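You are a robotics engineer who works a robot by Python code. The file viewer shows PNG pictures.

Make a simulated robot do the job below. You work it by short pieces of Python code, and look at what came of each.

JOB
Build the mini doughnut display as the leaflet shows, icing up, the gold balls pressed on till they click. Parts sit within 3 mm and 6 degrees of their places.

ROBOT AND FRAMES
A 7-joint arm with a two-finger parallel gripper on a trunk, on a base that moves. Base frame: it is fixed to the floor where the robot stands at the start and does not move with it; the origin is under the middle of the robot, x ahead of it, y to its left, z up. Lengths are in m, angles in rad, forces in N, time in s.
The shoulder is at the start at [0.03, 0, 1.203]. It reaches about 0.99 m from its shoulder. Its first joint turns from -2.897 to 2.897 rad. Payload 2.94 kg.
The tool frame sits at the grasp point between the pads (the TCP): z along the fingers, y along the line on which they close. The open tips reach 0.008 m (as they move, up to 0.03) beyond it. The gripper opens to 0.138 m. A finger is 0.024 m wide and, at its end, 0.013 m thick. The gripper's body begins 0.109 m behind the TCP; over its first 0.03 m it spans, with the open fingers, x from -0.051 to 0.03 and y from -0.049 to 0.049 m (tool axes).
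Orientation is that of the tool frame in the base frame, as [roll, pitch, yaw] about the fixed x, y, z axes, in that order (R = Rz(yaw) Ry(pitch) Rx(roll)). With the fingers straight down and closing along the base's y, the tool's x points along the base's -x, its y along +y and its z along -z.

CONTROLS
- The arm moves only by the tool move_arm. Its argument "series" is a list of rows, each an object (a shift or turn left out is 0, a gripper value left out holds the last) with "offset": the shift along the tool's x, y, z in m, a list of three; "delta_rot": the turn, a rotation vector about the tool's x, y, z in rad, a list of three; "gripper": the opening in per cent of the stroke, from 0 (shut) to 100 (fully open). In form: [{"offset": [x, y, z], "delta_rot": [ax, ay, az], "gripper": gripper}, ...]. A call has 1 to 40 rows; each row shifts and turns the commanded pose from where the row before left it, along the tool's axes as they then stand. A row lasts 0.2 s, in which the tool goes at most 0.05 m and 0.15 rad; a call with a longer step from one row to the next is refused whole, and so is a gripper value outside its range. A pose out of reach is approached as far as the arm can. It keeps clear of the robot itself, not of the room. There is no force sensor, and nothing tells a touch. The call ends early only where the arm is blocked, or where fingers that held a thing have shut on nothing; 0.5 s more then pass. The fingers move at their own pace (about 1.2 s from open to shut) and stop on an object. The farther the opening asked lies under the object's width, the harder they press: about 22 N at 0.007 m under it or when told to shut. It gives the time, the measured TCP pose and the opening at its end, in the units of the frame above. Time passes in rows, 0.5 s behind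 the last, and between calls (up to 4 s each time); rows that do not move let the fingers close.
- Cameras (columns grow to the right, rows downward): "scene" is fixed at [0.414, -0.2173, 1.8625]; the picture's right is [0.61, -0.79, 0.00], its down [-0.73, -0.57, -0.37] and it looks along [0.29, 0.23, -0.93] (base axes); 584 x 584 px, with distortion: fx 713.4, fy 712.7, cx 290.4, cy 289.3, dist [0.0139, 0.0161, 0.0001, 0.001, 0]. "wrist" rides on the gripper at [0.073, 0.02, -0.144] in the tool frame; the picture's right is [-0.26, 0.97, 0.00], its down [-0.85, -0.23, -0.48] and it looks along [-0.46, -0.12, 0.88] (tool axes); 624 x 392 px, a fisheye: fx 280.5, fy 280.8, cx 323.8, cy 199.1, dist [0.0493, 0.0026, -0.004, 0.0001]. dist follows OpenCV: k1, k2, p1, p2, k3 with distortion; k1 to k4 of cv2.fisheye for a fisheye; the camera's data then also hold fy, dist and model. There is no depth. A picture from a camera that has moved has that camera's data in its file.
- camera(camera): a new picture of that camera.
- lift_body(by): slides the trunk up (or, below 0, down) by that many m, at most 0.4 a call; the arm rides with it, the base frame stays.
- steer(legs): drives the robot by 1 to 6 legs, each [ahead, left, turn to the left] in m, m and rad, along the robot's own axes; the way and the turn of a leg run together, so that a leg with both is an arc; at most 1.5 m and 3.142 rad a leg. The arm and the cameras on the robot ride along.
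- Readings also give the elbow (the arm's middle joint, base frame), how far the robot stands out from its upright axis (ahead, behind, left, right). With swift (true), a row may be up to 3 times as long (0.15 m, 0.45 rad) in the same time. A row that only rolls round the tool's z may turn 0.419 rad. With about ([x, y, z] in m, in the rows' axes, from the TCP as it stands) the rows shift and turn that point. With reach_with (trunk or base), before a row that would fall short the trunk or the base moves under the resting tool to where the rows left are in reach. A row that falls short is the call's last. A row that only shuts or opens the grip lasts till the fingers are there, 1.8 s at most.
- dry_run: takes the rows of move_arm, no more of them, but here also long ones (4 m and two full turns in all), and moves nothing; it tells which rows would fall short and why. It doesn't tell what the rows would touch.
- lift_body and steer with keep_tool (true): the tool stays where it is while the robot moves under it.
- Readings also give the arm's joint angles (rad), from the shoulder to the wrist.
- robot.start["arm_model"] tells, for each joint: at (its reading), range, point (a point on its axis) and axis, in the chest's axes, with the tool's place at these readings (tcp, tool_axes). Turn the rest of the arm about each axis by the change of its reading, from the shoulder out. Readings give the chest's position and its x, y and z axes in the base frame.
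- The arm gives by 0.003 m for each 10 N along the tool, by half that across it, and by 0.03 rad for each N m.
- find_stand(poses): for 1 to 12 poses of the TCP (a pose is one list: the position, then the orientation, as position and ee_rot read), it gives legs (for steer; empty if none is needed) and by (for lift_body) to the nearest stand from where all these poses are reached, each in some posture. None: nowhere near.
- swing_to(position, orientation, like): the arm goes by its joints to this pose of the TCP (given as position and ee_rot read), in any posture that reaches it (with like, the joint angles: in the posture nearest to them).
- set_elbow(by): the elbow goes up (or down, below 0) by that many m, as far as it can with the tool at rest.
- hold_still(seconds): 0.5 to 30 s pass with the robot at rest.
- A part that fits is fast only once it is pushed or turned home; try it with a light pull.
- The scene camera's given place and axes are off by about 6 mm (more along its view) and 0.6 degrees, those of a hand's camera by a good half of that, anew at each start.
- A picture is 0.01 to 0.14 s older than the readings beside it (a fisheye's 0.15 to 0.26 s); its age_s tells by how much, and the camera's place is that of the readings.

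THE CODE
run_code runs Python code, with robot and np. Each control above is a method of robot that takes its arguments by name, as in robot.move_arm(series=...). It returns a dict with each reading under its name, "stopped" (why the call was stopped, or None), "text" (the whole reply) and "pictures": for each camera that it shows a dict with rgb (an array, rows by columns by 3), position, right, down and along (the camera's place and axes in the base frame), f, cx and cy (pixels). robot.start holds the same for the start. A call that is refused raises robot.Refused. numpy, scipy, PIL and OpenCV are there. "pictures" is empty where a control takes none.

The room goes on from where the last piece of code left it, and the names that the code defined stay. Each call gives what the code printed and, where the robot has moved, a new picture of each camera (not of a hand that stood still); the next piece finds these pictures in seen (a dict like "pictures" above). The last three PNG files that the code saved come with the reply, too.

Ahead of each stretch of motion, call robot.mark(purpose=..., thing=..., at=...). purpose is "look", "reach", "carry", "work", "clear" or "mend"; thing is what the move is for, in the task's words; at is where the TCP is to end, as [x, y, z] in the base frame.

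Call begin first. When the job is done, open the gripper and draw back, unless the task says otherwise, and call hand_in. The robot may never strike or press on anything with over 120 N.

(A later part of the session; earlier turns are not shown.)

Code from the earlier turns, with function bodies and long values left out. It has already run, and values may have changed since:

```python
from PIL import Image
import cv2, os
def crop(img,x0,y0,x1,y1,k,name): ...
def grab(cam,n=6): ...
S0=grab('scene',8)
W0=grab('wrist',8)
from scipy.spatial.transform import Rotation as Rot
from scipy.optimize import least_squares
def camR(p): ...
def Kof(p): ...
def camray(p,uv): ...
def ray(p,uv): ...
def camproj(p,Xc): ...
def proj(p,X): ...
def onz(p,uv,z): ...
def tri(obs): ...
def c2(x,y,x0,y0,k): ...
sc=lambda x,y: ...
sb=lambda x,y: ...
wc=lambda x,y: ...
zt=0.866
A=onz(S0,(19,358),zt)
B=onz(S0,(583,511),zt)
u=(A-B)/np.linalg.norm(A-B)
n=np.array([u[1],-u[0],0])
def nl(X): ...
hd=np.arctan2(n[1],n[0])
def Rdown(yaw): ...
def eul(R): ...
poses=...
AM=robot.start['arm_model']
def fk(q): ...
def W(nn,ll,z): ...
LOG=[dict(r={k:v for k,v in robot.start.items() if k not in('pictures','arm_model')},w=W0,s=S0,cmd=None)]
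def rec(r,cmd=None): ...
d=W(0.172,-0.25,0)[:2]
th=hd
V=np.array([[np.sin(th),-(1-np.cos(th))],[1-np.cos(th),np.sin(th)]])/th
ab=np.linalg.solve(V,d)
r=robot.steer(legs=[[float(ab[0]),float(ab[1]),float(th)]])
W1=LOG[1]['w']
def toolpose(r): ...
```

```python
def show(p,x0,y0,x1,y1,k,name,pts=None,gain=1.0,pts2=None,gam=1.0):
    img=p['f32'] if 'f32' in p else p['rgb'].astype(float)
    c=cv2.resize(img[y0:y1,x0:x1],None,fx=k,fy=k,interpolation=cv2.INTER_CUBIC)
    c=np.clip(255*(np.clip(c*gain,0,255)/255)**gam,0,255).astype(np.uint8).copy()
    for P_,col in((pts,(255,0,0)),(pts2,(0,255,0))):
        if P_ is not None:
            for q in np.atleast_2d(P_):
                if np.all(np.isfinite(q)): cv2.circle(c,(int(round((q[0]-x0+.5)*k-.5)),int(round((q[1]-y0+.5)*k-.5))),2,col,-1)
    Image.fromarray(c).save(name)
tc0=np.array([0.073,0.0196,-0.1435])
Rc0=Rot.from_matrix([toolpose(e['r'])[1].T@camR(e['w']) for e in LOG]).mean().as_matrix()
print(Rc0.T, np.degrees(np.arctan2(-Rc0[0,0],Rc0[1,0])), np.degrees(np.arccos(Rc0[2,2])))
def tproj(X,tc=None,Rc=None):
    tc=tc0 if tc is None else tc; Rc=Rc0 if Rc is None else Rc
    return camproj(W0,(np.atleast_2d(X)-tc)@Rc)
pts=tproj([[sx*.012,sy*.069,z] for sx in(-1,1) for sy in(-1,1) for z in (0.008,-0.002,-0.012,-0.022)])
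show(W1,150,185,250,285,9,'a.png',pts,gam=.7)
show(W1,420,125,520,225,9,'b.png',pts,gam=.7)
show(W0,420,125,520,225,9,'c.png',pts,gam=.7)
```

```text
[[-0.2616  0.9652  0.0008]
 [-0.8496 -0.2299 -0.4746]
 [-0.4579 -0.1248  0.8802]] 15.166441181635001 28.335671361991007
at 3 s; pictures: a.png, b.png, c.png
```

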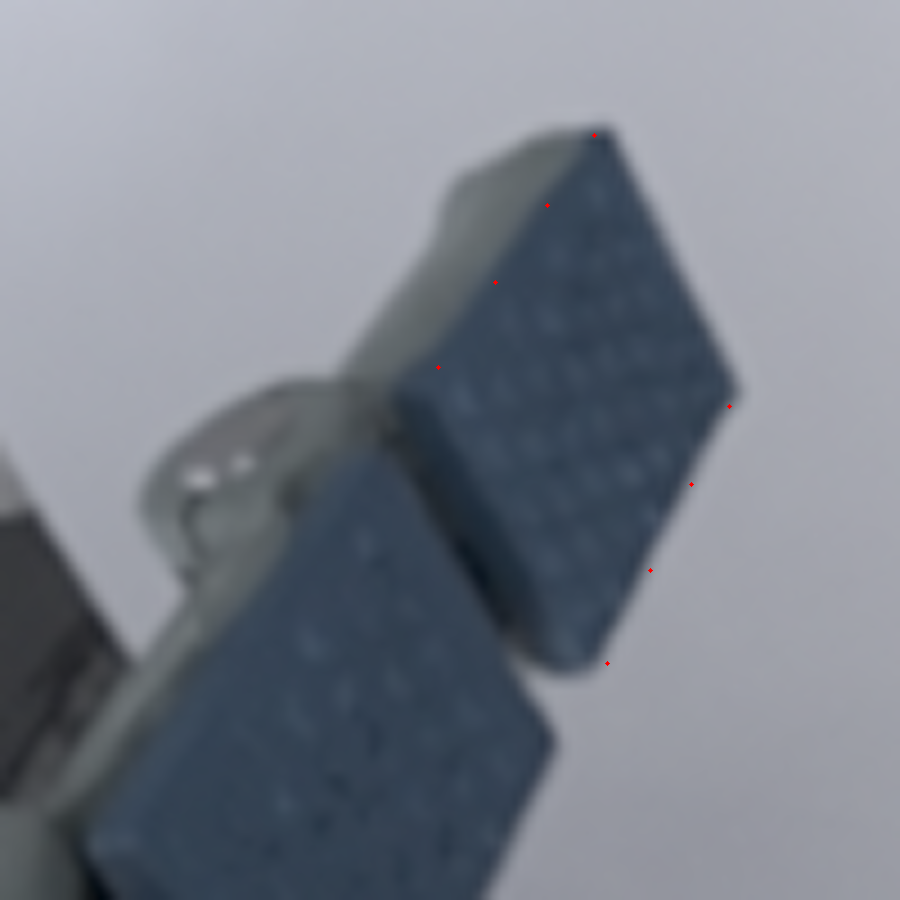

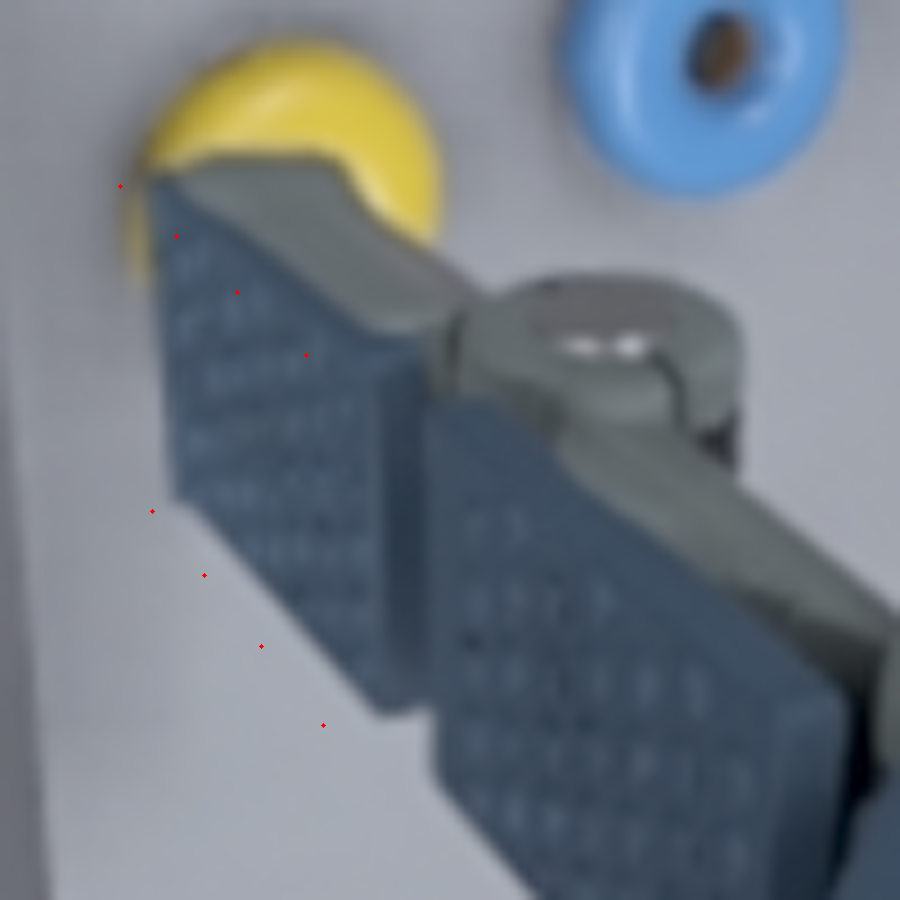

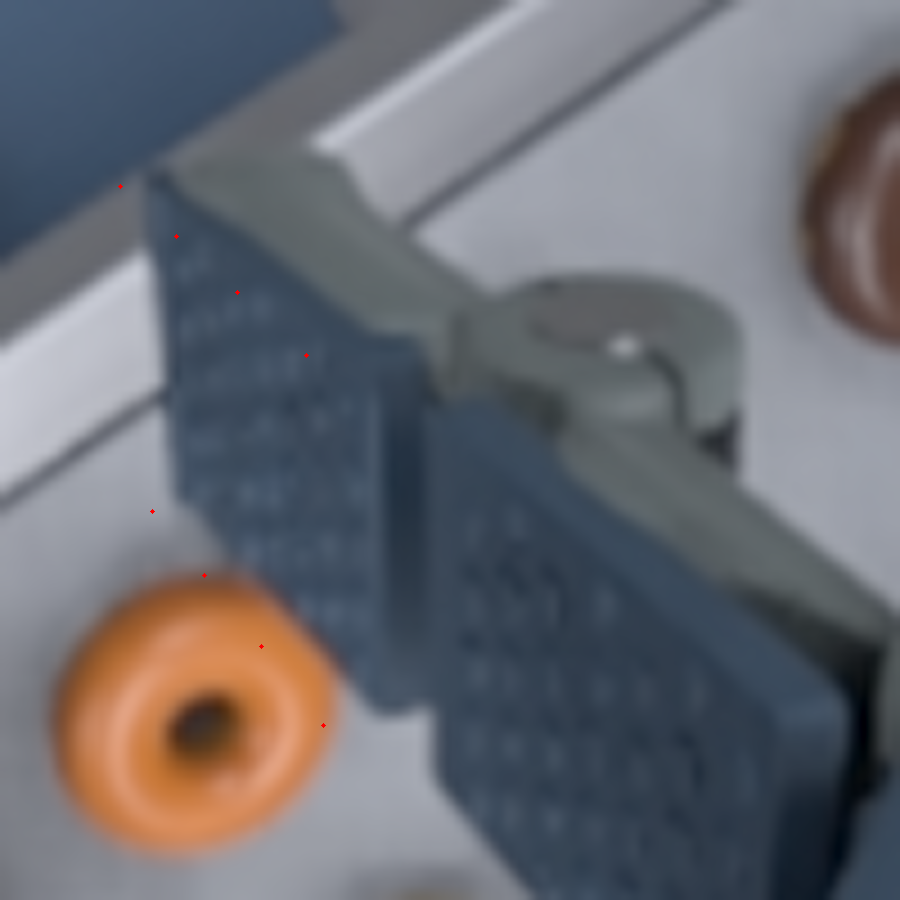

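```python
from scipy.ndimage import map_coordinates, gaussian_filter1d
def samp(img,xy): return np.stack([map_coordinates(img[...,c],[xy[...,1],xy[...,0]],order=3,mode='nearest') for c in range(3)],-1)
def edges(p,pts,nrm,rng=3.0,mode='any',minc=6):
    t=np.arange(-rng-1.5,rng+1.51,0.1)
    xy=pts[:,None,:]+nrm[:,None,:]*t[None,:,None]
    v=samp(p['f32'],xy)
    g=gaussian_filter1d(v,5,axis=1,order=1)*10
    if isinstance(mode,str):
        if mode=='any': m=np.linalg.norm(g,axis=2)
        elif mode=='dark': m=g.sum(2)/1.7     # dark inside, brighter outward
        elif mode=='bright': m=-g.sum(2)/1.7
    else: m=g@np.array(mode,float)
    ok=np.abs(t)<=rng
    i=np.argmax(np.where(ok[None],m,-1e9),1); ar=np.arange(len(i))
    a,b,c=m[ar,i-1],m[ar,i],m[ar,i+1]
    good=(b>=a)&(b>=c)&(b>minc)
    tt=t[i]+0.1*0.5*(a-c)/np.minimum(a-2*b+c,-1e-9)*good
    H,Wd=p['f32'].shape[:2]
    out=pts+nrm*tt[:,None]
    good&=(out[:,0]>2)&(out[:,0]<Wd-3)&(out[:,1]>2)&(out[:,1]<H-3)
    return out,good
ANG=np.linspace(0,2*np.pi,72,endpoint=False); CS=np.c_[np.cos(ANG),np.sin(ANG),0*ANG]
def outline(p,kind,X,dims):
    o=np.array(p['position'])
    if kind=='circle': P3=X+dims[0]*CS
    elif kind=='sphere':
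        d=X-o;L=np.linalg.norm(d);d=d/L;a=np.cross(d,[1,0,0.]);a/=np.linalg.norm(a);b=np.cross(d,a);r=dims[0]
        P3=X-d*r*r/L+r*np.sqrt(1-(r/L)**2)*(CS[:,:1]*a+CS[:,1:2]*b)
    elif kind=='torus':   # outer radius, radial semi axis, vertical semi axis
        ph=np.linspace(-np.pi/2,np.pi/2,181);Ro,ra,rb=dims
        S=X+(Ro-ra+ra*np.cos(ph))[None,:,None]*CS[:,None,:]+np.array([0,0,1.])*(rb*np.sin(ph))[None,:,None]
        N=(np.cos(ph)/ra)[None,:,None]*CS[:,None,:]+np.array([0,0,1.])*(np.sin(ph)/rb)[None,:,None]
        P3=S[np.arange(len(CS)),np.argmin(np.abs(((S-o)*N).sum(2)),1)]
    q=proj(p,P3); tn=np.roll(q,-1,0)-np.roll(q,1,0); nr=np.c_[tn[:,1],-tn[:,0]]; nr/=np.linalg.norm(nr,axis=1)[:,None]
    if ((q-q.mean(0))*nr).sum()<0: nr=-nr
    return q,nr
def fitround(p,kind,X,dims,mode='any',rng=3.0,mask=None,fixs=False,minc=6):
    X=np.array(X,float); s_=1.0; dims=np.array(dims,float)
    for it,rg in enumerate((rng,min(rng,2.0),1.2)):
        q,nr=outline(p,kind,X,dims*s_); E,g=edges(p,q,nr,rg,mode,minc)
        if mask is not None: g&=mask(E)
        if g.sum()<10: return None
        def f(v):
            q2,_=outline(p,kind,X+[v[0]*1e-3,v[1]*1e-3,0],dims*(s_+(0 if fixs else v[2]*.01))); return ((E-q2)*nr).sum(1)[g]
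        f0=f(np.zeros(3)); J=np.array([(f(np.eye(3)[j]*.5)-f(-np.eye(3)[j]*.5)) for j in range(3)]).T
        o=least_squares(lambda v:np.r_[f0+J@v,1e-3*v],np.zeros(3),loss='cauchy',f_scale=(0.7 if it==0 else 0.25))
        X=X+[o.x[0]*1e-3,o.x[1]*1e-3,0]; s_+=0 if fixs else o.x[2]*.01
    res=o.fun[:-3]
    return dict(X=X,uv=proj(p,X)[0],r=dims[0]*s_,n=int((np.abs(res)<.5).sum()),mad=float(np.median(np.abs(res))),E=E[g])
w1a=lambda x,y:c2(x,y,250,50,4); w1b=lambda x,y:c2(x,y,400,30,5)
init={'h1':[sc(233,770),wc(431,501),w1a(513,214)],'h2':[sc(302,547),wc(515,613),w1a(556,447)],'h3':[sc(367,338),wc(582,706),w1a(588,646)],
'ballA':[sc(609,954),wc(140,583),w1a(102,248)],'ballB':[sc(48,323),wc(757,535),None],'ballC':[sc(483,126),wc(610,775),w1a(567,821)],
'green':[sc(646,756),wc(235,662),w1a(173,428)],'white':[sc(741,467),None,w1a(240,686)],'yellow':[sb(711,311),wc(702,475),None],'orange':[sb(643,569),wc(607,338),w1a(761,135)],
'brown':[sb(177,448),wc(933,111),w1b(684,188)],'pink':[sb(418,521),None,w1b(448,214)],'blue':[sb(477,283),None,w1b(492,498)],'purple':[sb(245,196),None,w1b(717,480)]}
def spec(k):
    if k[0]=='h': return 'circle',0.905,[0.0055],'dark'
    if k.startswith('ball'): return 'sphere',0.878,[0.012],[0,0,1]
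    return 'torus',0.878,[0.029,0.0105,0.0095],'any'
OBS={}
for j,(nm,p) in enumerate((('s',S0),(0,W0),(1,W1))):
    Es=[]
    for k,v in init.items():
        if v[j] is None: continue
        kind,z,dims,mode=spec(k); f=fitround(p,kind,onz(p,v[j],z),dims,mode)
        print(nm,k,f['X'],round(f['r']*1e3,2),f['n'],round(f['mad'],2)); OBS[(nm,k)]=(f['uv'],0.15 if kind=='circle' else 0.3); Es.append(f['E'])
    if j==0: show(p,60,180,440,430,3,'a.png',np.vstack(Es))
    if j==2: show(p,250,40,570,290,4,'b.png',np.vstack(Es))
```

```text
s h1 [ 0.62   -0.0349  0.905 ] 5.48 72 0.04
s h2 [ 0.7001 -0.0033  0.905 ] 5.44 72 0.03
s h3 [0.7801 0.0282 0.905 ] 5.51 72 0.05
s ballA [ 0.6541 -0.174   0.878 ] 11.89 72 0.05
s ballB [0.7206 0.1346 0.878 ] 11.9 72 0.09
s ballC [0.8907 0.0541 0.878 ] 11.82 46 0.11
s green [ 0.7204 -0.1429  0.878 ] 29.37 72 0.09
s white [ 0.8336 -0.1059  0.878 ] 29.26 63 0.17
s yellow [0.6704 0.1016 0.878 ] 28.95 60 0.13
s orange [0.5784 0.0564 0.878 ] 28.73 67 0.12
s brown [0.5089 0.2205 0.878 ] 29.03 70 0.13
s pink [0.5437 0.1326 0.878 ] 27.95 57 0.21
s blue [0.6265 0.1786 0.878 ] 27.9 50 0.21
s purple [0.5979 0.2703 0.878 ] 29.14 67 0.15
0 h1 [ 0.6228 -0.0296  0.905 ] 4.64 72 0.05
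0 h2 [0.7021 0.0023 0.905 ] 4.44 72 0.05
0 h3 [0.7817 0.0344 0.905 ] 4.44 72 0.05
0 ballA [ 0.6559 -0.1673  0.878 ] 11.72 68 0.18
0 ballB [0.7207 0.1396 0.878 ] 11.5 71 0.11
0 ballC [0.8895 0.0602 0.878 ] 11.28 55 0.12
0 green [ 0.721  -0.1357  0.878 ] 29.71 68 0.14
0 yellow [0.674  0.1077 0.878 ] 27.6 49 0.08
0 orange [0.5796 0.061  0.878 ] 29.44 58 0.12
0 brown [0.5106 0.2242 0.878 ] 28.89 67 0.21
1 h1 [ 0.6199 -0.0303  0.905 ] 5.08 72 0.04
1 h2 [0.6996 0.0014 0.905 ] 5.02 72 0.08
1 h3 [0.7793 0.0332 0.905 ] 4.74 72 0.04
1 ballA [ 0.6543 -0.1683  0.878 ] 11.6 72 0.08
1 ballC [0.8886 0.0583 0.878 ] 11.81 47 0.06
1 green [ 0.7202 -0.1372  0.878 ] 29.22 72 0.1
1 white [ 0.8343 -0.1005  0.878 ] 28.34 56 0.14
1 orange [0.5781 0.0604 0.878 ] 28.69 68 0.13
1 brown [0.5088 0.224  0.878 ] 28.75 68 0.14
1 pink [0.5424 0.1382 0.878 ] 27.52 56 0.18
1 blue [0.6256 0.1842 0.878 ] 26.88 41 0.16
1 purple [0.5971 0.2741 0.878 ] 28.79 54 0.14
at 3 s; pictures: a.png, b.png
```

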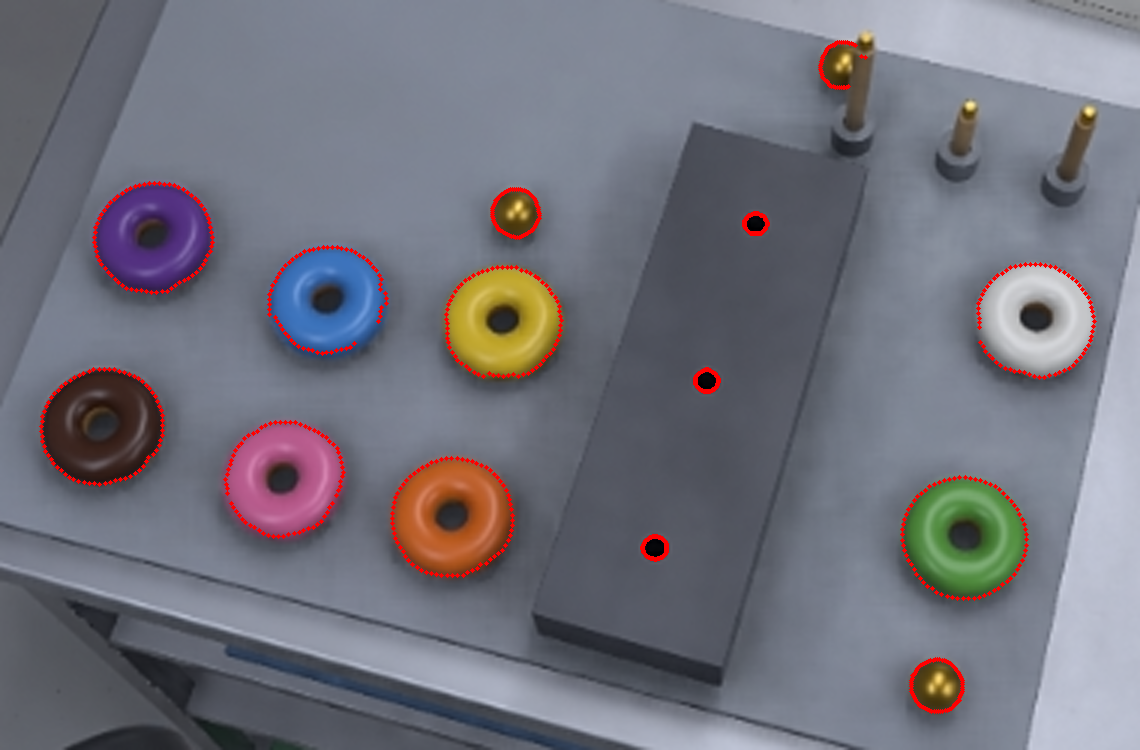

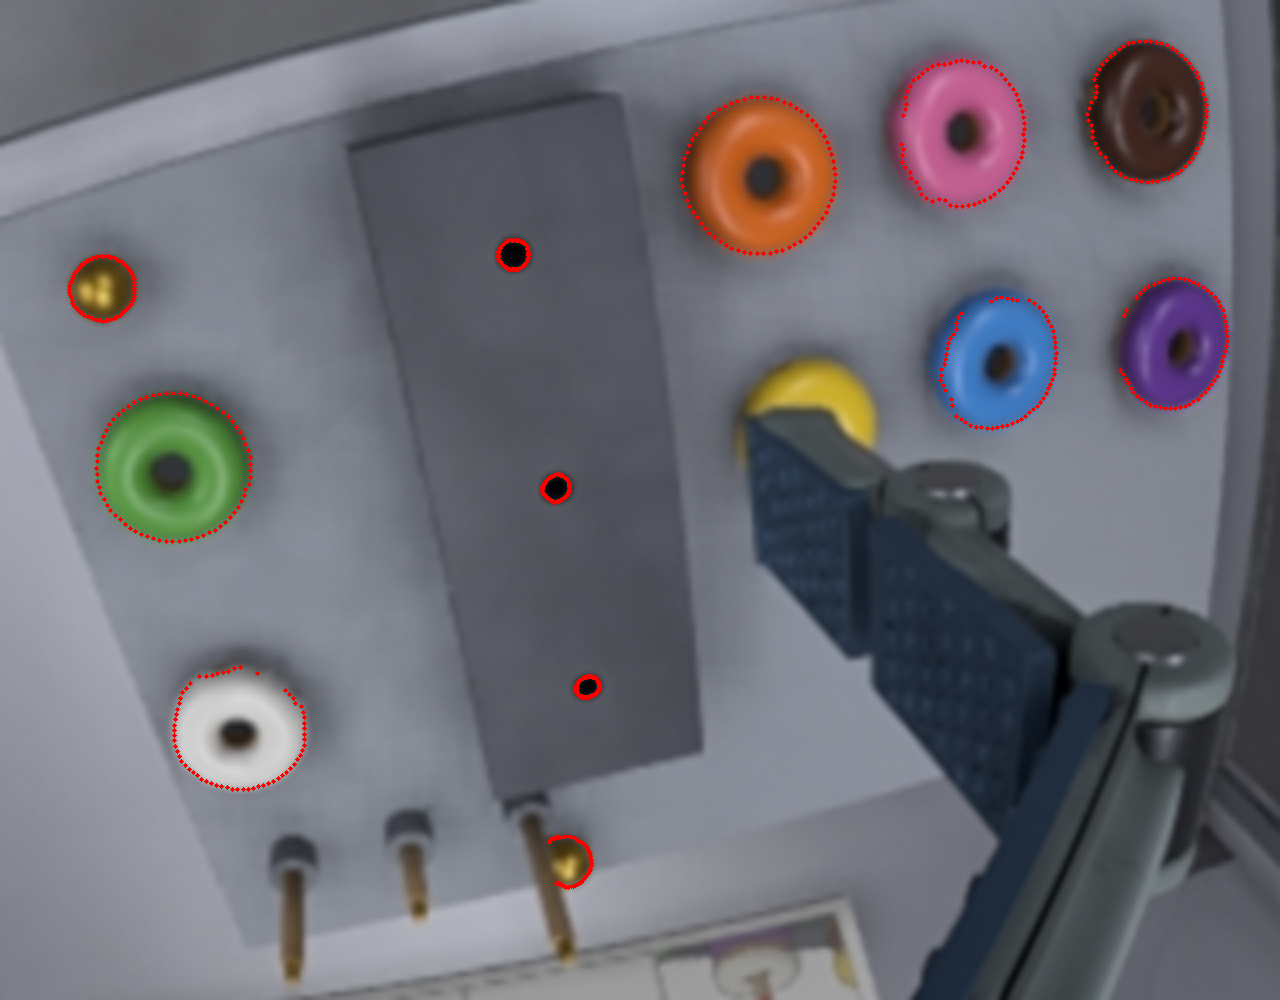

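```python
COL={'green':[1,-2,1],'yellow':[-1,-1,2],'orange':[-1.5,0,1.5],'pink':[-1.7,1.7,0],'blue':[1.7,0,-1.7],'purple':[-.5,2,-1.5],'white':'bright','brown':'dark'}
ZZ={'h':0.905,'ball':0.878,'d':0.878}
def spec(k):
    if k[0]=='h': return 'circle',ZZ['h'],[0.0053],'dark'
    if k.startswith('ball'): return 'sphere',ZZ['ball'],[0.012],[0,0,1]
    return 'torus',ZZ['d'],[0.029,0.0105,0.0095],(COL[k] if isinstance(COL[k],str) else np.array(COL[k])/2.)
for j,(nm,p) in enumerate((('s',S0),(0,W0),(1,W1))):
    for k,v in init.items():
        if v[j] is None: continue
        kind,z,dims,mode=spec(k); f=fitround(p,kind,onz(p,v[j],z),dims,mode)
        if kind=='torus': print(nm,k,f['X'],round(f['r']*1e3,2),f['n'],round(f['mad'],2))
        OBS[(nm,k)]=(f['uv'],0.12 if kind=='circle' else (0.6 if k=='white' else 0.3))
TOBS=[((.012,-.069,.008),c2(611,122,150,185,9),.7),((-.012,-.069,.008),c2(743,393,150,185,9),.7),((.012,.069,.008),c2(144,170,420,125,9),.7),((-.012,.069,.008),c2(174,500,420,125,9),.7)]
def nominal():
    global tc0,Rc0
    tc0=np.mean([toolpose(e['r'])[1].T@(e['w']['position']-toolpose(e['r'])[0]) for e in LOG]+[[.073,.02,-.144]]*3,0)
    Rc0=Rot.from_matrix([toolpose(e['r'])[1].T@camR(e['w']) for e in LOG]).mean().as_matrix()
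def rv(v): return Rot.from_rotvec(v).as_matrix()
def lg(R): return Rot.from_matrix(R).as_rotvec()
def mkcam(p,o,R):
    q=dict(p);q['position']=o;q['right'],q['down'],q['along']=R.T;return q
def BA(verbose=True):
    global PT,tc,Rc,SC,TP,COV
    nominal()
    names=sorted({k for _,k in OBS}); ims=sorted({i for i,_ in OBS if i!='s'})
    X0={}
    for k in names:
        if 'PT' in globals() and k in PT: X0[k]=PT[k].copy()
        else: X0[k]=tri([(S0 if i=='s' else LOG[i]['w'],OBS[(i,kk)][0]) for i,kk in OBS if kk==k])[0]
    Rs=camR(S0); base={i:toolpose(LOG[i]['r']) for i in ims}; cR={i:camR(LOG[i]['w']) for i in ims}
    byim={i:[k for ii,k in OBS if ii==i] for i in ims+['s']}
    def un(v):
        v=v*1e-3
        tp={i:(base[i][0]+v[12+6*a:15+6*a],rv(v[15+6*a:18+6*a])@base[i][1]) for a,i in enumerate(ims)}
        o=12+6*len(ims); pt={k:X0[k]+v[o+3*a:o+3*a+3] for a,k in enumerate(names)}
        return S0['position']+v[0:3],rv(v[3:6])@Rs,tc0+v[6:9],rv(v[9:12])@Rc0,tp,pt
    def f(v,det=False):
        so,sR,tc_,Rc_,tp,pt=un(v); out=[v[0:3]/5,v[3:6]/8,v[6:9]/2.5,v[9:12]/5];D={}
        for i in ims+['s']:
            if i=='s': o,R,p=so,sR,S0
            else:
                t,Rt=tp[i];o=t+Rt@tc_;R=Rt@Rc_;p=W0
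                out+=[(t-base[i][0])/.0005,lg(Rt@base[i][1].T)/.0015,(t+Rt@tc0-LOG[i]['w']['position'])/.0005,lg(Rt@Rc0@cR[i].T)/.0015]
            ks=byim[i]; q=camproj(p,(np.array([pt[k] for k in ks])-o)@R)-np.array([OBS[(i,k)][0] for k in ks])
            out.append((q/np.array([OBS[(i,k)][1] for k in ks])[:,None]).ravel()); D[i]=dict(zip(ks,q))
        q=np.array([tproj(X,tc_,Rc_)[0]-uv for X,uv,sg in TOBS]);D['tool']=dict(enumerate(q));out.append((q/np.array([t[2] for t in TOBS])[:,None]).ravel())
        for grp,sg in ((['h1','h2','h3']+[k for k in names if k.startswith('c_')],.00005),(['ballA','ballB','ballC'],.0001),([k for k in COL],.0004),([k for k in names if k.startswith('m_')],.0001),([k for k in names if k.startswith('cup')],.0001)):
            if len(grp)>1: z=np.array([pt[k][2] for k in grp]);out.append((z-z.mean())/sg)
        out.append((pt['h1']+pt['h3']-2*pt['h2'])/.0001)
        return D if det else np.concatenate(out)
    o=least_squares(f,np.zeros(12+6*len(ims)+3*len(names)),loss='soft_l1',f_scale=2)
    so,sR,tc,Rc,TP,pt=un(o.x); SC=mkcam(S0,so,sR); PT={**globals().get('PT',{}),**pt}
    COV=np.linalg.inv(o.jac.T@o.jac); sd=np.sqrt(np.diag(COV))
    print('scene',o.x[:6].round(1),'wrist',o.x[6:12].round(1),sd[6:12].round(1),'cost',round(o.cost,1),len(o.fun)-len(o.x))
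    if verbose:
        for a,i in enumerate(ims): print(i,o.x[12+6*a:18+6*a].round(1))
        for a,k in enumerate(names): print(k,PT[k],sd[12+6*len(ims)+3*a:][:3].round(1))
    for i,d in f(o.x,True).items():
        bad={k:q.round(1).tolist() for k,q in d.items() if np.abs(q).max()>.7}
        if bad: print('res',i,bad)
def wcam(i):
    t,R=TP[i] if i in TP else toolpose(LOG[i]['r']); return mkcam(LOG[i]['w'],t+R@tc,R@Rc)
BA()
show(S0,325,182,435,257,11,'a.png'); show(W1,305,230,410,295,11,'b.png')
```

```text
s green [ 0.7208 -0.1428  0.878 ] 28.77 72 0.07
s white [ 0.8336 -0.1059  0.878 ] 29.26 63 0.17
s yellow [0.6706 0.1015 0.878 ] 28.8 72 0.1
s orange [0.5783 0.0563 0.878 ] 28.67 72 0.05
s brown [0.5089 0.2205 0.878 ] 29.03 70 0.13
s pink [0.5426 0.1324 0.878 ] 28.96 72 0.05
s blue [0.6256 0.1773 0.878 ] 28.72 72 0.07
s purple [0.5982 0.2705 0.878 ] 28.5 70 0.1
0 green [ 0.7238 -0.1363  0.878 ] 27.98 72 0.05
0 yellow [0.6726 0.107  0.878 ] 28.31 68 0.15
0 orange [0.5809 0.0614 0.878 ] 28.48 60 0.08
0 brown [0.5106 0.2242 0.878 ] 28.88 67 0.2
1 green [ 0.7208 -0.1375  0.878 ] 28.48 72 0.06
1 white [ 0.8343 -0.1005  0.878 ] 28.34 56 0.14
1 orange [0.5782 0.0608 0.878 ] 28.39 72 0.04
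1 brown [0.5088 0.2241 0.878 ] 28.75 68 0.14
1 pink [0.5424 0.1365 0.878 ] 28.85 72 0.08
1 blue [0.625  0.1818 0.878 ] 28.41 71 0.07
1 purple [0.5974 0.2749 0.878 ] 27.95 70 0.08
scene [ 2.9  1.9 -7.1  2.1 -0.8  4.6] wrist [-0.4 -1.9  0.1 -0.1 -0.4 -0.7] [0.4 0.5 0.5 2.3 2.1 2. ] cost 6.9 67
0 [ 0.3  0.  -0.4  1.   0.4  0.2]
1 [ 0.  -0.4 -0.1 -0.6 -0.7 -0.1]
ballA [ 0.6558 -0.1693  0.8786] [1.  0.8 1.7]
ballB [0.7205 0.1375 0.8786] [1.2 1.2 1.7]
ballC [0.8897 0.0581 0.8786] [1.7 1.2 1.7]
blue [0.6254 0.1786 0.8811] [1.  1.2 1.6]
brown [0.5097 0.2207 0.881 ] [0.9 1.3 1.5]
green [ 0.7211 -0.1381  0.8811] [1.2 0.8 1.5]
h1 [ 0.6208 -0.0319  0.9077] [0.8 0.7 1.4]
h2 [ 0.6999 -0.0002  0.9077] [1.  0.8 1.4]
h3 [0.779  0.0315 0.9077] [1.2 0.9 1.4]
orange [0.5792 0.0584 0.8811] [0.9 0.8 1.5]
pink [0.5435 0.1336 0.881 ] [0.9 1.1 1.6]
purple [0.5979 0.2709 0.8811] [1.1 1.5 1.6]
white [ 0.833  -0.1012  0.8811] [1.7 1.1 1.6]
yellow [0.6703 0.1037 0.8811] [1.1 1.  1.5]
at 3 s; pictures: a.png, b.png
```

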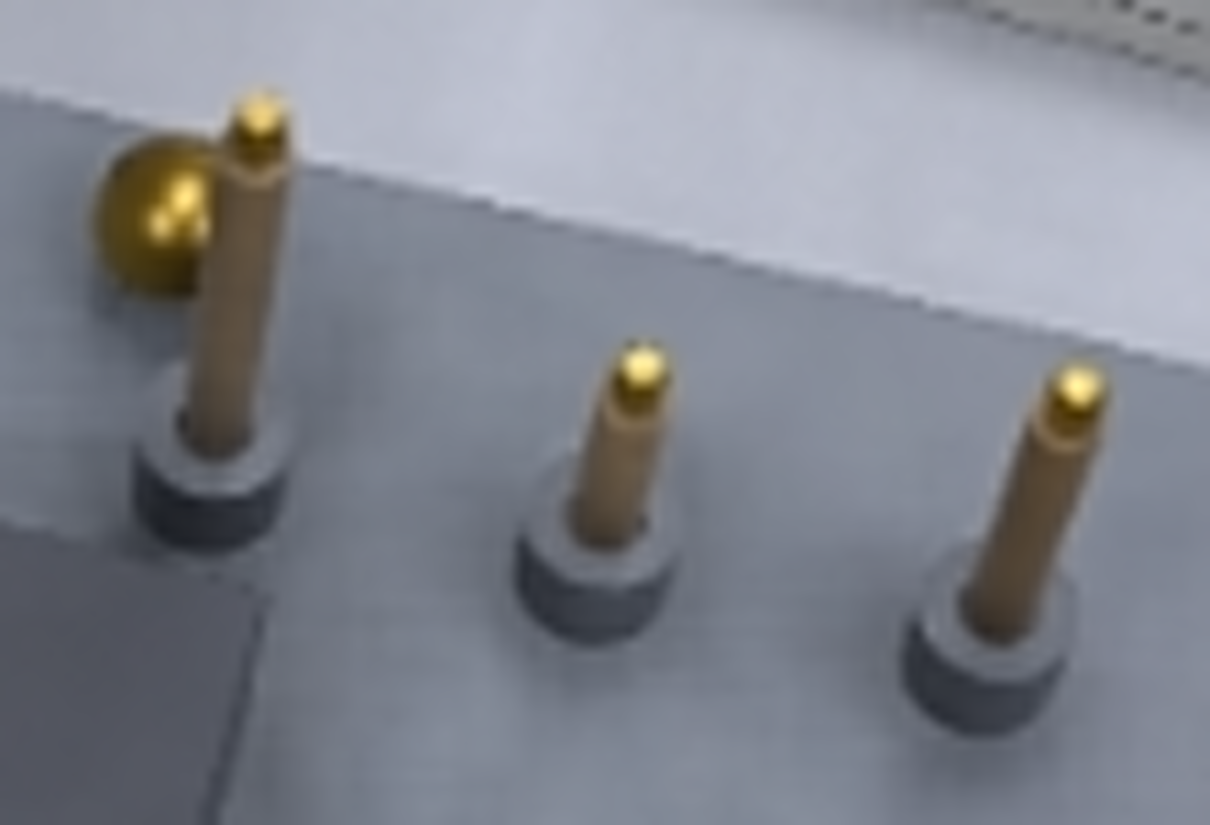

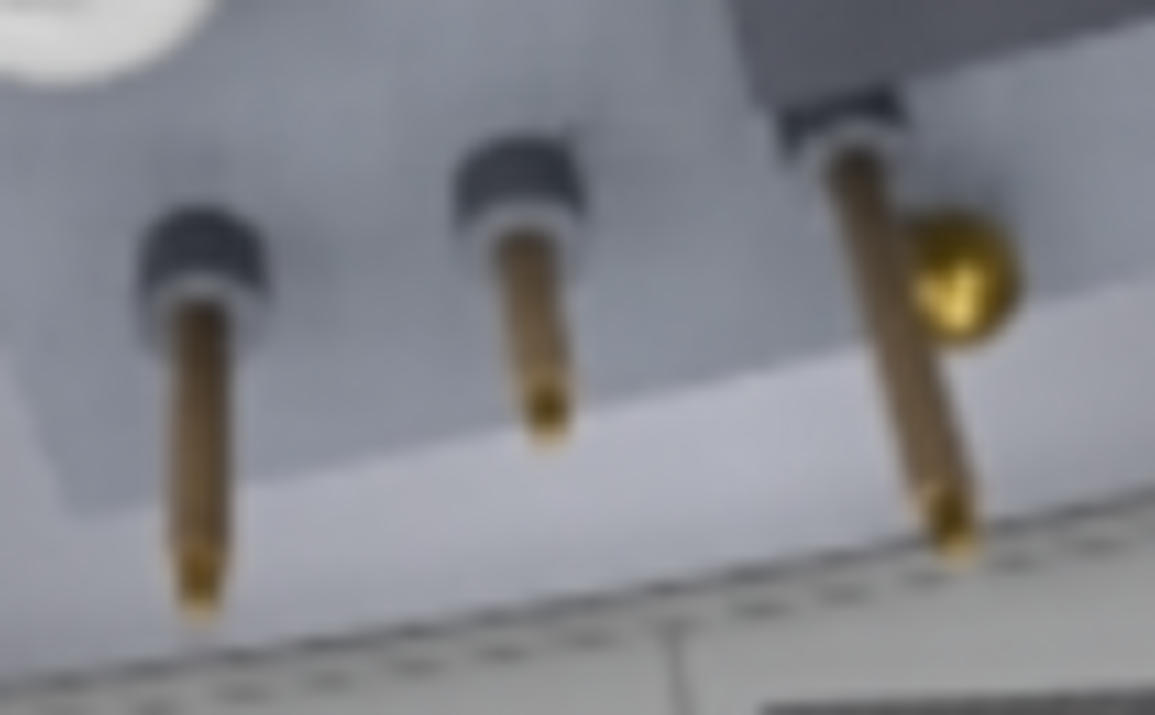

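```python
sa=lambda x,y:c2(x,y,325,182,11); wa=lambda x,y:c2(x,y,305,230,11)
for k,a,b in [('pinL',sa(261,112),wa(957,548)),('pinS',sa(644,364),wa(549,428)),('pinM',sa(1080,384),wa(198,602)),('cupL',sa(215,422),wa(853,165)),('cupS',sa(604,515),wa(524,245)),('cupM',sa(997,605),wa(202,318))]:
    X,er=tri([(SC,a),(wcam(1),b)]); print(k,X,nl(X),np.round(er,4)); PT[k]=X
    OBS[('s',k)]=(np.array(a),.5);OBS[(1,k)]=(np.array(b),.5)
# commanded pose, tracked
CP,CR=toolpose(LOG[1]['r']); CP=TP[1][0].copy(); CR=Rdown(0.3908); CG=100.
def plan(way,vmax=0.04,wmax=0.13,start=None):
    """way: list of dict(p=,yaw= or R=,g=,v=,n=); returns rows and the end pose"""
    p,R,g=(CP.copy(),CR.copy(),CG) if start is None else start; rows=[]
    for w in way:
        p1=np.array(w.get('p',p),float); R1=w['R'] if 'R' in w else (Rdown(w['yaw']) if 'yaw' in w else R); g1=w.get('g',g)
        dr=lg(R.T@R1); N=w.get('n') or max(1,int(np.ceil(max(np.linalg.norm(p1-p)/w.get('v',vmax),np.linalg.norm(dr)/wmax)-1e-9)))
        p0,g0=p.copy(),g
        for i in range(1,N+1):
            pn=p0+(p1-p0)*i/N
            row={'offset':[float(x) for x in R.T@(pn-p)],'delta_rot':[float(x) for x in dr/N]}
            if g1!=g0 and i==1: row['gripper']=float(g1)
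            rows.append(row); p=pn; R=R@rv(dr/N)
        g=g1
    return rows,(p,R,g)
def go(way,**kw):
    global CP,CR,CG
    rows,(p,R,g)=plan(way,**kw); r=robot.move_arm(series=rows); CP,CR,CG=p,R,g
    e=rec(r,(p.copy(),R.copy(),g)); pm,Rm=toolpose(r)
    print('rows',len(rows),'stopped',r['stopped'],'cmd',p,'err mm',((pm-p)*1e3).round(1),'cam-err mm',((e['w']['position']-R@tc0-p)*1e3).round(1),'rot err mrad',(lg(Rm@R.T)*1e3).round(1))
    return e
def mark(purpose,thing,at): robot.mark(purpose=purpose,thing=thing,at=[float(x) for x in at])
def pc(w): return 100*w/0.138
ax=PT['h3']-PT['h1']; YS=float(np.arctan2(ax[1],ax[0])); print(YS,np.linalg.norm(ax)/2)
L=PT['pinL']
rows,_=plan([dict(p=[L[0],L[1],1.03],yaw=YS,g=pc(.04)),dict(p=[L[0],L[1],0.965])])
print(robot.dry_run(series=rows)['text'])
# leaflet: where is its upper part?
for uv_s,uv_w in [((267,140),(463,265)),((520,211),(270,297))]:
    print(nl(tri([(SC,uv_s),(wcam(1),uv_w)])[0]))
show(W1,260,250,490,350,5,'a.png')
```

```text
pinL [0.8638 0.0329 0.9716] [ 0.8091 -0.304   0.9716] [0. 0.]
pinS [ 0.8874 -0.0172  0.9261] [ 0.8115 -0.3594  0.9261] [0.0001 0.0001]
pinM [ 0.908  -0.0685  0.9492] [ 0.8107 -0.4147  0.9492] [0.0003 0.0003]
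cupL [0.8673 0.0348 0.8782] [ 0.8131 -0.3037  0.8782] [0.0001 0.0001]
cupS [ 0.8873 -0.0172  0.8816] [ 0.8114 -0.3594  0.8816] [0.0003 0.0003]
cupM [ 0.9089 -0.068   0.8823] [ 0.8117 -0.4146  0.8823] [0.0003 0.0003]
0.38099503625119907 0.08521505013566749
every row is in reach
[ 0.9187 -0.148   0.88  ]
[ 0.9123 -0.5653  0.8572]
at 3 s; pictures: scene, wrist, a.png
```

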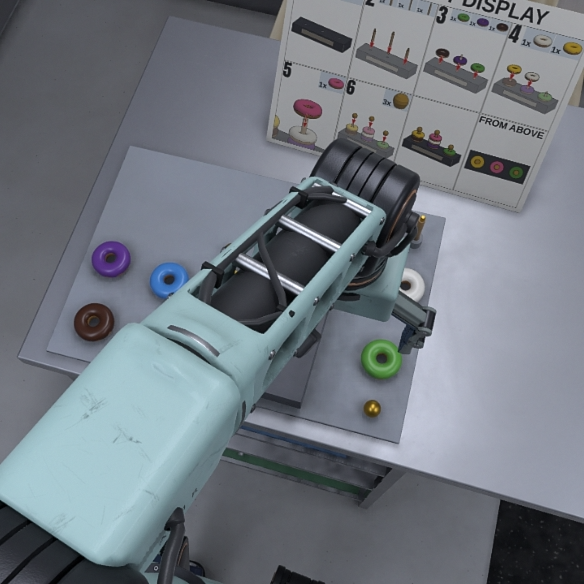

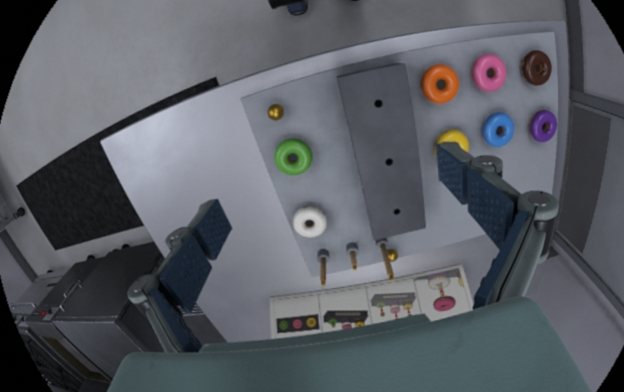

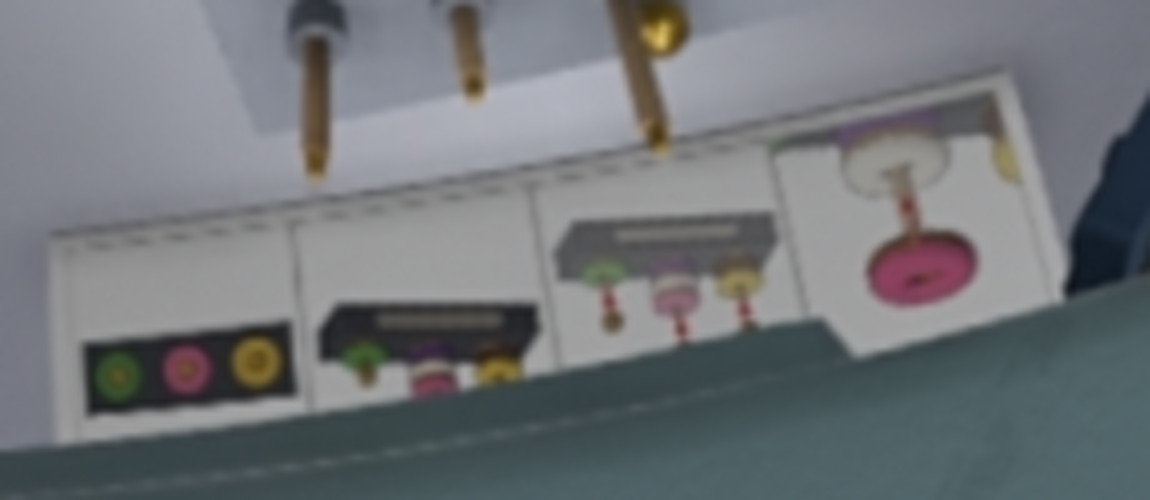

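```python
tgt=np.array([0.8652,0.0336,1.018])
mark('reach','long post',[tgt[0],tgt[1],0.968])
e=go([dict(p=[tgt[0]-0.02,tgt[1]-0.012,1.04],yaw=YS,g=pc(.036),v=0.048),dict(p=tgt,v=0.02)])
show(e['w'],230,20,470,260,4,'a.png',proj(wcam(2),np.array(list(PT.values()))))
```

```text
LOG 2
time: 4.6
position: [0.867, 0.0358, 1.0168]
ee_rot: [3.141, -0.005, -2.76]
gripper_width: 0.0357
joint angles: [0.188, 0.822, 0.166, 1.25, -0.136, 1.086, 0.0]
elbow: [0.5689, -0.0815, 1.4201]
joints allow a turn about the tool's z of: [3.491, -3.491]
trunk travel left (down, up): [-0.423, 0.031]
robot x, y, heading: [0.2583, -0.1555, 0.39]
stands out: [0.688, 0.283, 0.283, 0.283]
chest position: [0.2572, -0.1554, 1.2028]
chest axes: [[0.9245, 0.3811, 0.0002], [-0.3811, 0.9245, 0.0], [-0.0002, -0.0001, 1.0]]
rows 8 stopped None cmd [0.8652 0.0336 1.018 ] err mm [ 1.8  2.2 -1.2] cam-err mm [ 1.6  0.4 -1.2] rot err mrad [-1.3  4.9  0.6]
at 5 s; pictures: scene, wrist, a.png
```

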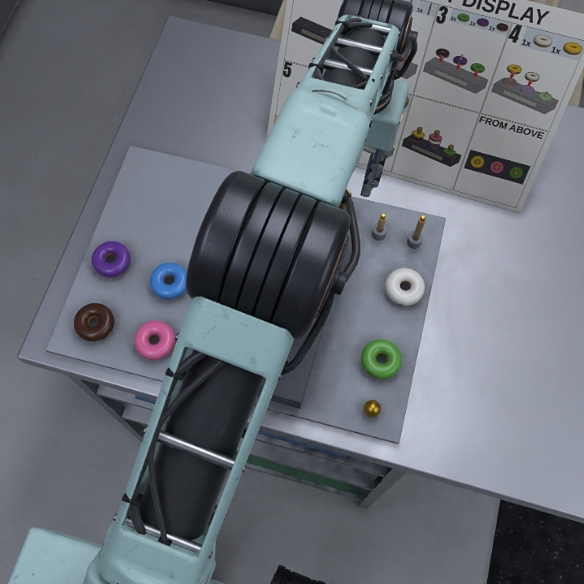

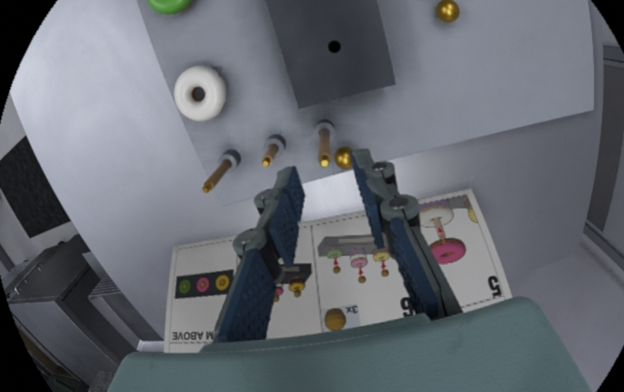

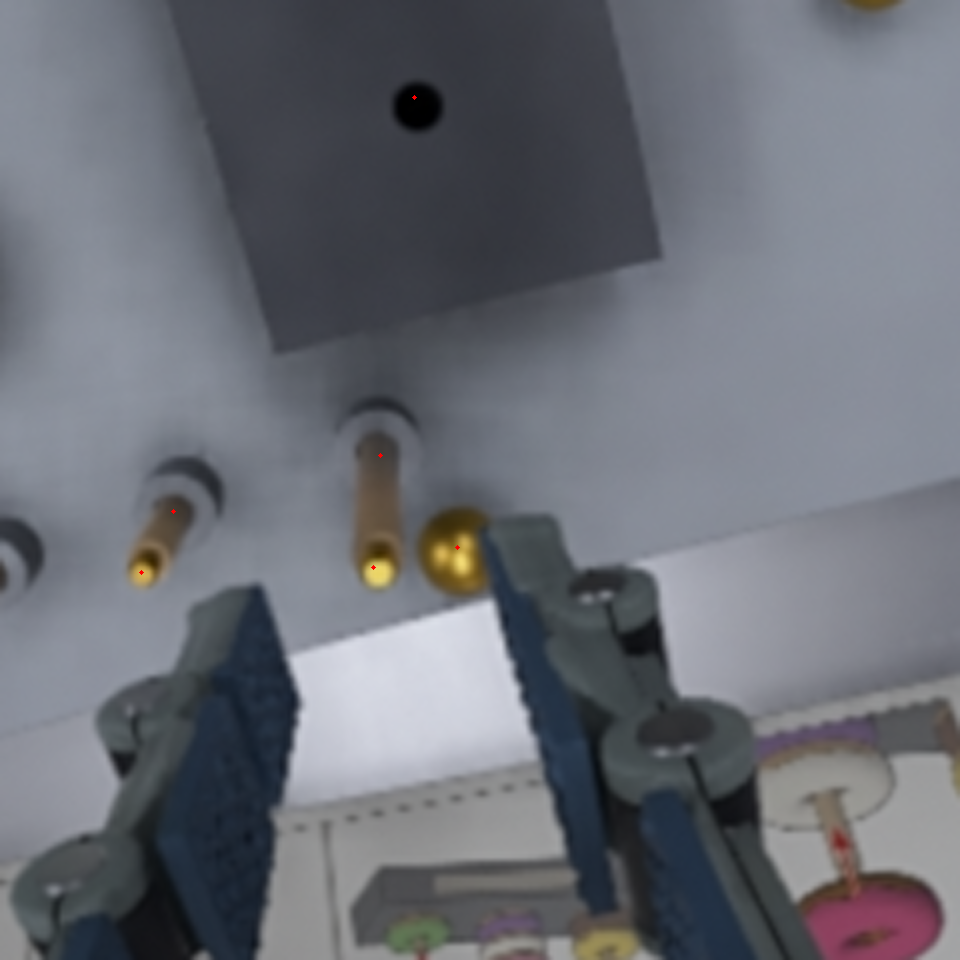

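```python
def addround(i,ks,rng=3.5,mask=None):
    p=wcam(i)
    for k in ks:
        kind,z,dims,mode=spec(k); f=fitround(p,kind,PT[k],dims,mode,rng=rng,mask=mask)
        if f is None: print(k,'none'); continue
        print(i,k,((f['X']-PT[k])*1e3).round(1),round(f['r']*1e3,2),f['n'],round(f['mad'],2))
        if f['n']>=36: OBS[(i,k)]=(f['uv'],0.12 if kind=='circle' else (0.8 if k=='white' else (0.25 if kind=='sphere' else .5)))
def fitline(p,A,B,lo,hi,mode='any',rng=3,N=40,minc=3):
    """plane normal (through the camera) of the picture's edge near segment A-B"""
    t=np.linspace(lo,hi,N)[:,None]; q=proj(p,A+(B-A)*t); tn=np.gradient(q,axis=0); nr=np.c_[tn[:,1],-tn[:,0]]; nr/=np.linalg.norm(nr,axis=1)[:,None]
    E,g=edges(p,q,nr,rng,mode,minc); E=E[g]
    D=camray(p,E)@camR(p).T; w=np.ones(len(D))
    for it in range(8):
        nv=np.linalg.svd(D*w[:,None])[2][-1]; r_=D@nv*p['f']; w=1/np.sqrt(1+(r_/.2)**2)
    return nv,E,np.median(np.abs(r_))
W2=LOG[2]['w']
addround(2,['h3','ballB','ballC','white'])
show(W2,270,110,380,210,10,'a.png',gam=.8); show(W2,195,125,295,200,10,'b.png',gam=.8)
```

```text
2 h3 [1.9 0.9 0. ] 5.17 72 0.04
2 ballB [2.2 0.2 0. ] 11.6 53 0.06
2 ballC [1.  1.2 0. ] 11.69 49 0.07
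2 white [2.1 2.5 0. ] 28.52 63 0.15
at 5 s; pictures: a.png, b.png
```

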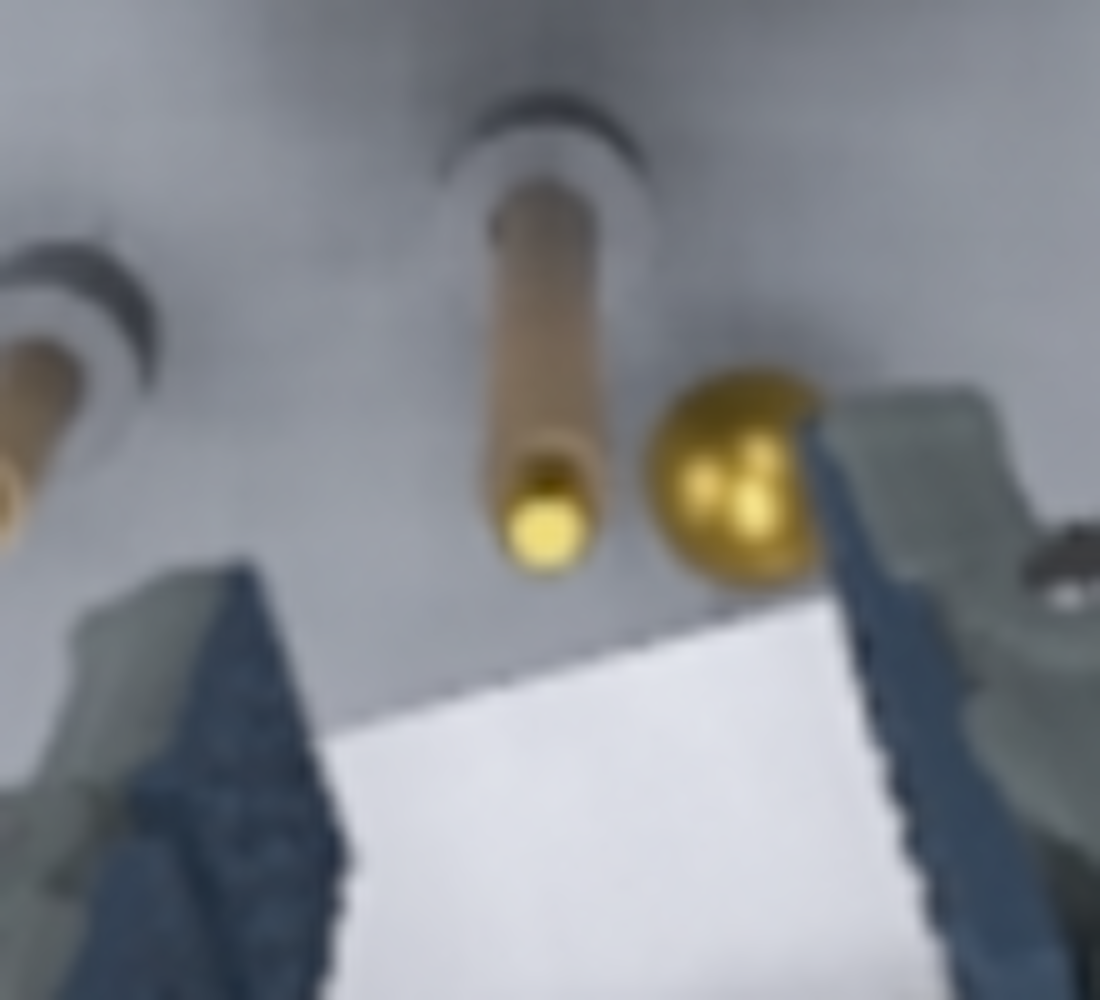

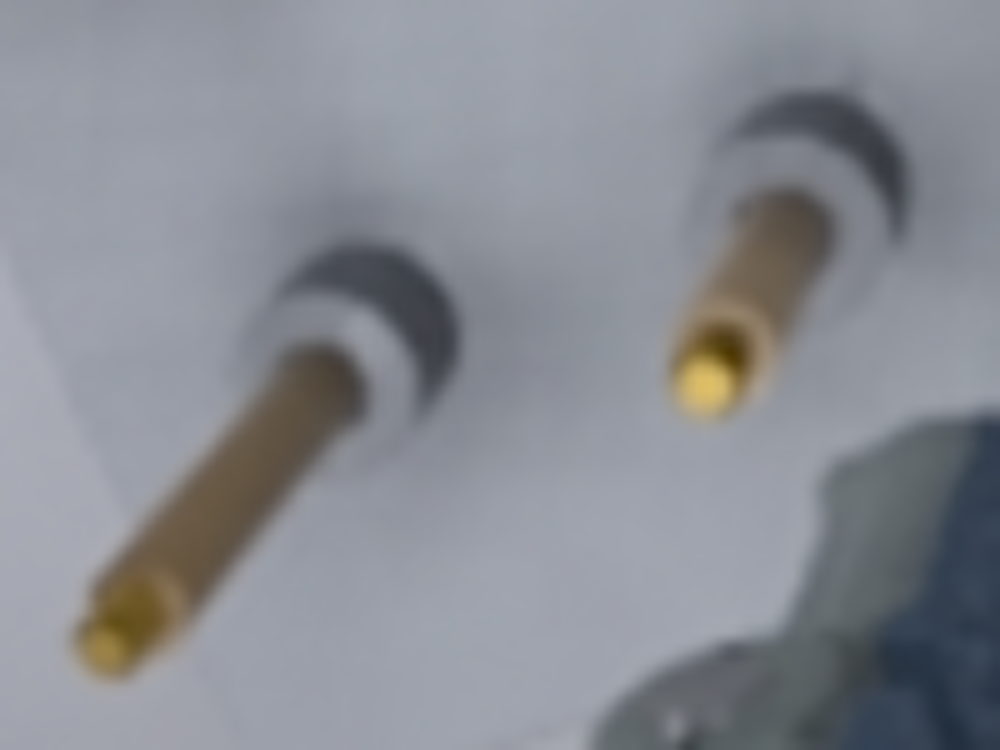

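```python
a_=lambda x,y:np.array(c2(x,y,270,110,10)); b_=lambda x,y:np.array(c2(x,y,195,125,10))
OBS[(2,'pinL')]=(a_(547,533),.25);OBS[(2,'pinS')]=(b_(705,387),.25);OBS[(2,'pinM')]=(b_(106,648),.3)
OBS[(2,'cupL')]=(a_(545,232),.5);OBS[(2,'cupS')]=(b_(786,236),.5);OBS[(2,'cupM')]=(b_(320,388),.5)
OBS.pop((1,'cupL'))
# stand corners from edge lines
for k,uv in dict(c_NL=sc(70,858),c_NR=sc(322,930),c_FL=sc(285,204),c_FR=sc(517,264)).items(): PT[k]=onz(SC,uv,PT['h1'][2])
def corner(i,k,k1,k2,f1,f2):
    p=SC if i=='s' else wcam(i)
    n1,_,m1=fitline(p,PT[k],PT[k1],.06*f1,f1);n2,_,m2=fitline(p,PT[k],PT[k2],.06*f2,f2)
    d=np.cross(n1,n2);d*=np.sign(d@(PT[k]-p['position']));uv=proj(p,p['position']+d)[0]
    print(i,k,(uv-proj(p,PT[k])[0]).round(1),round(m1,2),round(m2,2)); OBS[(i,k)]=(uv,.35)
for i in ('s',0,1,2): corner(i,'c_FL','c_FR','c_NL',.5,.25)
for i in ('s',2): corner(i,'c_FR','c_FL','c_NR',.9,.25)
BA()
def tray(uv): return Rc@camray(W0,uv)[0]
def ton(uv,axis,val):
    d=tray(uv); return tc+d*(val-tc[axis])/d[axis]
for nm,uv,x in [('L+',a_(248,555),.012),('L-',a_(353,858),-.012),('R+',a_(795,420),.012)]:
    print(nm,ton(uv,0,x),ton(uv,2,.029))
print(TP[2][0]-CP, lg(TP[2][1]@CR.T))
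```

```text
s c_FL [-0.5 -0.5] 0.12 0.12
0 c_FL [ 0.1 -0.2] 0.04 0.06
1 c_FL [ 0.5 -0. ] 0.09 0.1
2 c_FL [1.4 2.4] 0.05 0.09
s c_FR [ 1.3 -0.6] 0.16 0.1
2 c_FR [1.5 2.5] 0.06 0.09
scene [ 4.3  1.7 -5.4  1.7  0.8  4.5] wrist [-0.9 -1.5 -0.1  0.9  1.3 -1.1] [0.4 0.4 0.5 2.  1.6 1.5] cost 19.9 108
0 [ 0.1  0.2 -0.5  1.   0.9  0.7]
1 [ 0.4 -0.2 -0.3 -1.1 -1.1  0.3]
2 [-0.5 -0.8  0.1  0.7 -0.3 -1. ]
ballA [ 0.6565 -0.1698  0.8761] [0.7 0.6 1.1]
ballB [0.7216 0.1382 0.8761] [0.6 0.7 1.1]
ballC [0.8912 0.0586 0.8761] [0.8 0.7 1.1]
blue [0.626  0.1795 0.8789] [0.7 0.9 1.1]
brown [0.5099 0.2218 0.8788] [0.7 1.  1.1]
c_FL [0.8052 0.0904 0.9055] [0.6 0.6 0.9]
c_FR [0.8393 0.0065 0.9055] [0.7 0.6 0.9]
cupL [0.865  0.0331 0.883 ] [0.9 0.7 1.5]
cupM [ 0.9088 -0.0687  0.883 ] [1.  0.8 1.5]
cupS [ 0.8868 -0.0178  0.883 ] [0.9 0.7 1.5]
green [ 0.722  -0.1385  0.8789] [0.8 0.6 1.1]
h1 [ 0.6215 -0.0317  0.9055] [0.5 0.5 0.9]
h2 [0.7009 0.0001 0.9055] [0.5 0.5 0.9]
h3 [0.7803 0.0318 0.9055] [0.6 0.5 0.9]
orange [0.5796 0.0589 0.8789] [0.6 0.7 1.1]
pinL [0.8648 0.0332 0.9702] [0.9 0.5 1.7]
pinM [ 0.9089 -0.0685  0.9476] [0.9 0.7 1.3]
pinS [ 0.8872 -0.0178  0.9266] [0.9 0.6 1.6]
pink [0.5437 0.1344 0.8789] [0.6 0.8 1.1]
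purple [0.5983 0.2721 0.8789] [0.7 1.1 1.1]
white [ 0.8345 -0.1011  0.8788] [1.  0.8 1.1]
yellow [0.671  0.1042 0.8789] [0.7 0.7 1.1]
res s {'c_FR': [-1.0, 0.1]}
L+ [ 0.012  -0.0189  0.03  ] [ 0.0124 -0.0187  0.029 ]
L- [-0.012  -0.0189  0.031 ] [-0.0111 -0.0185  0.029 ]
R+ [0.012  0.0183 0.0292] [0.0121 0.0183 0.029 ]
[ 0.0013  0.0014 -0.0011] [-0.0006  0.0046 -0.0004]
at 5 s; pictures: none, as the robot has not moved
```

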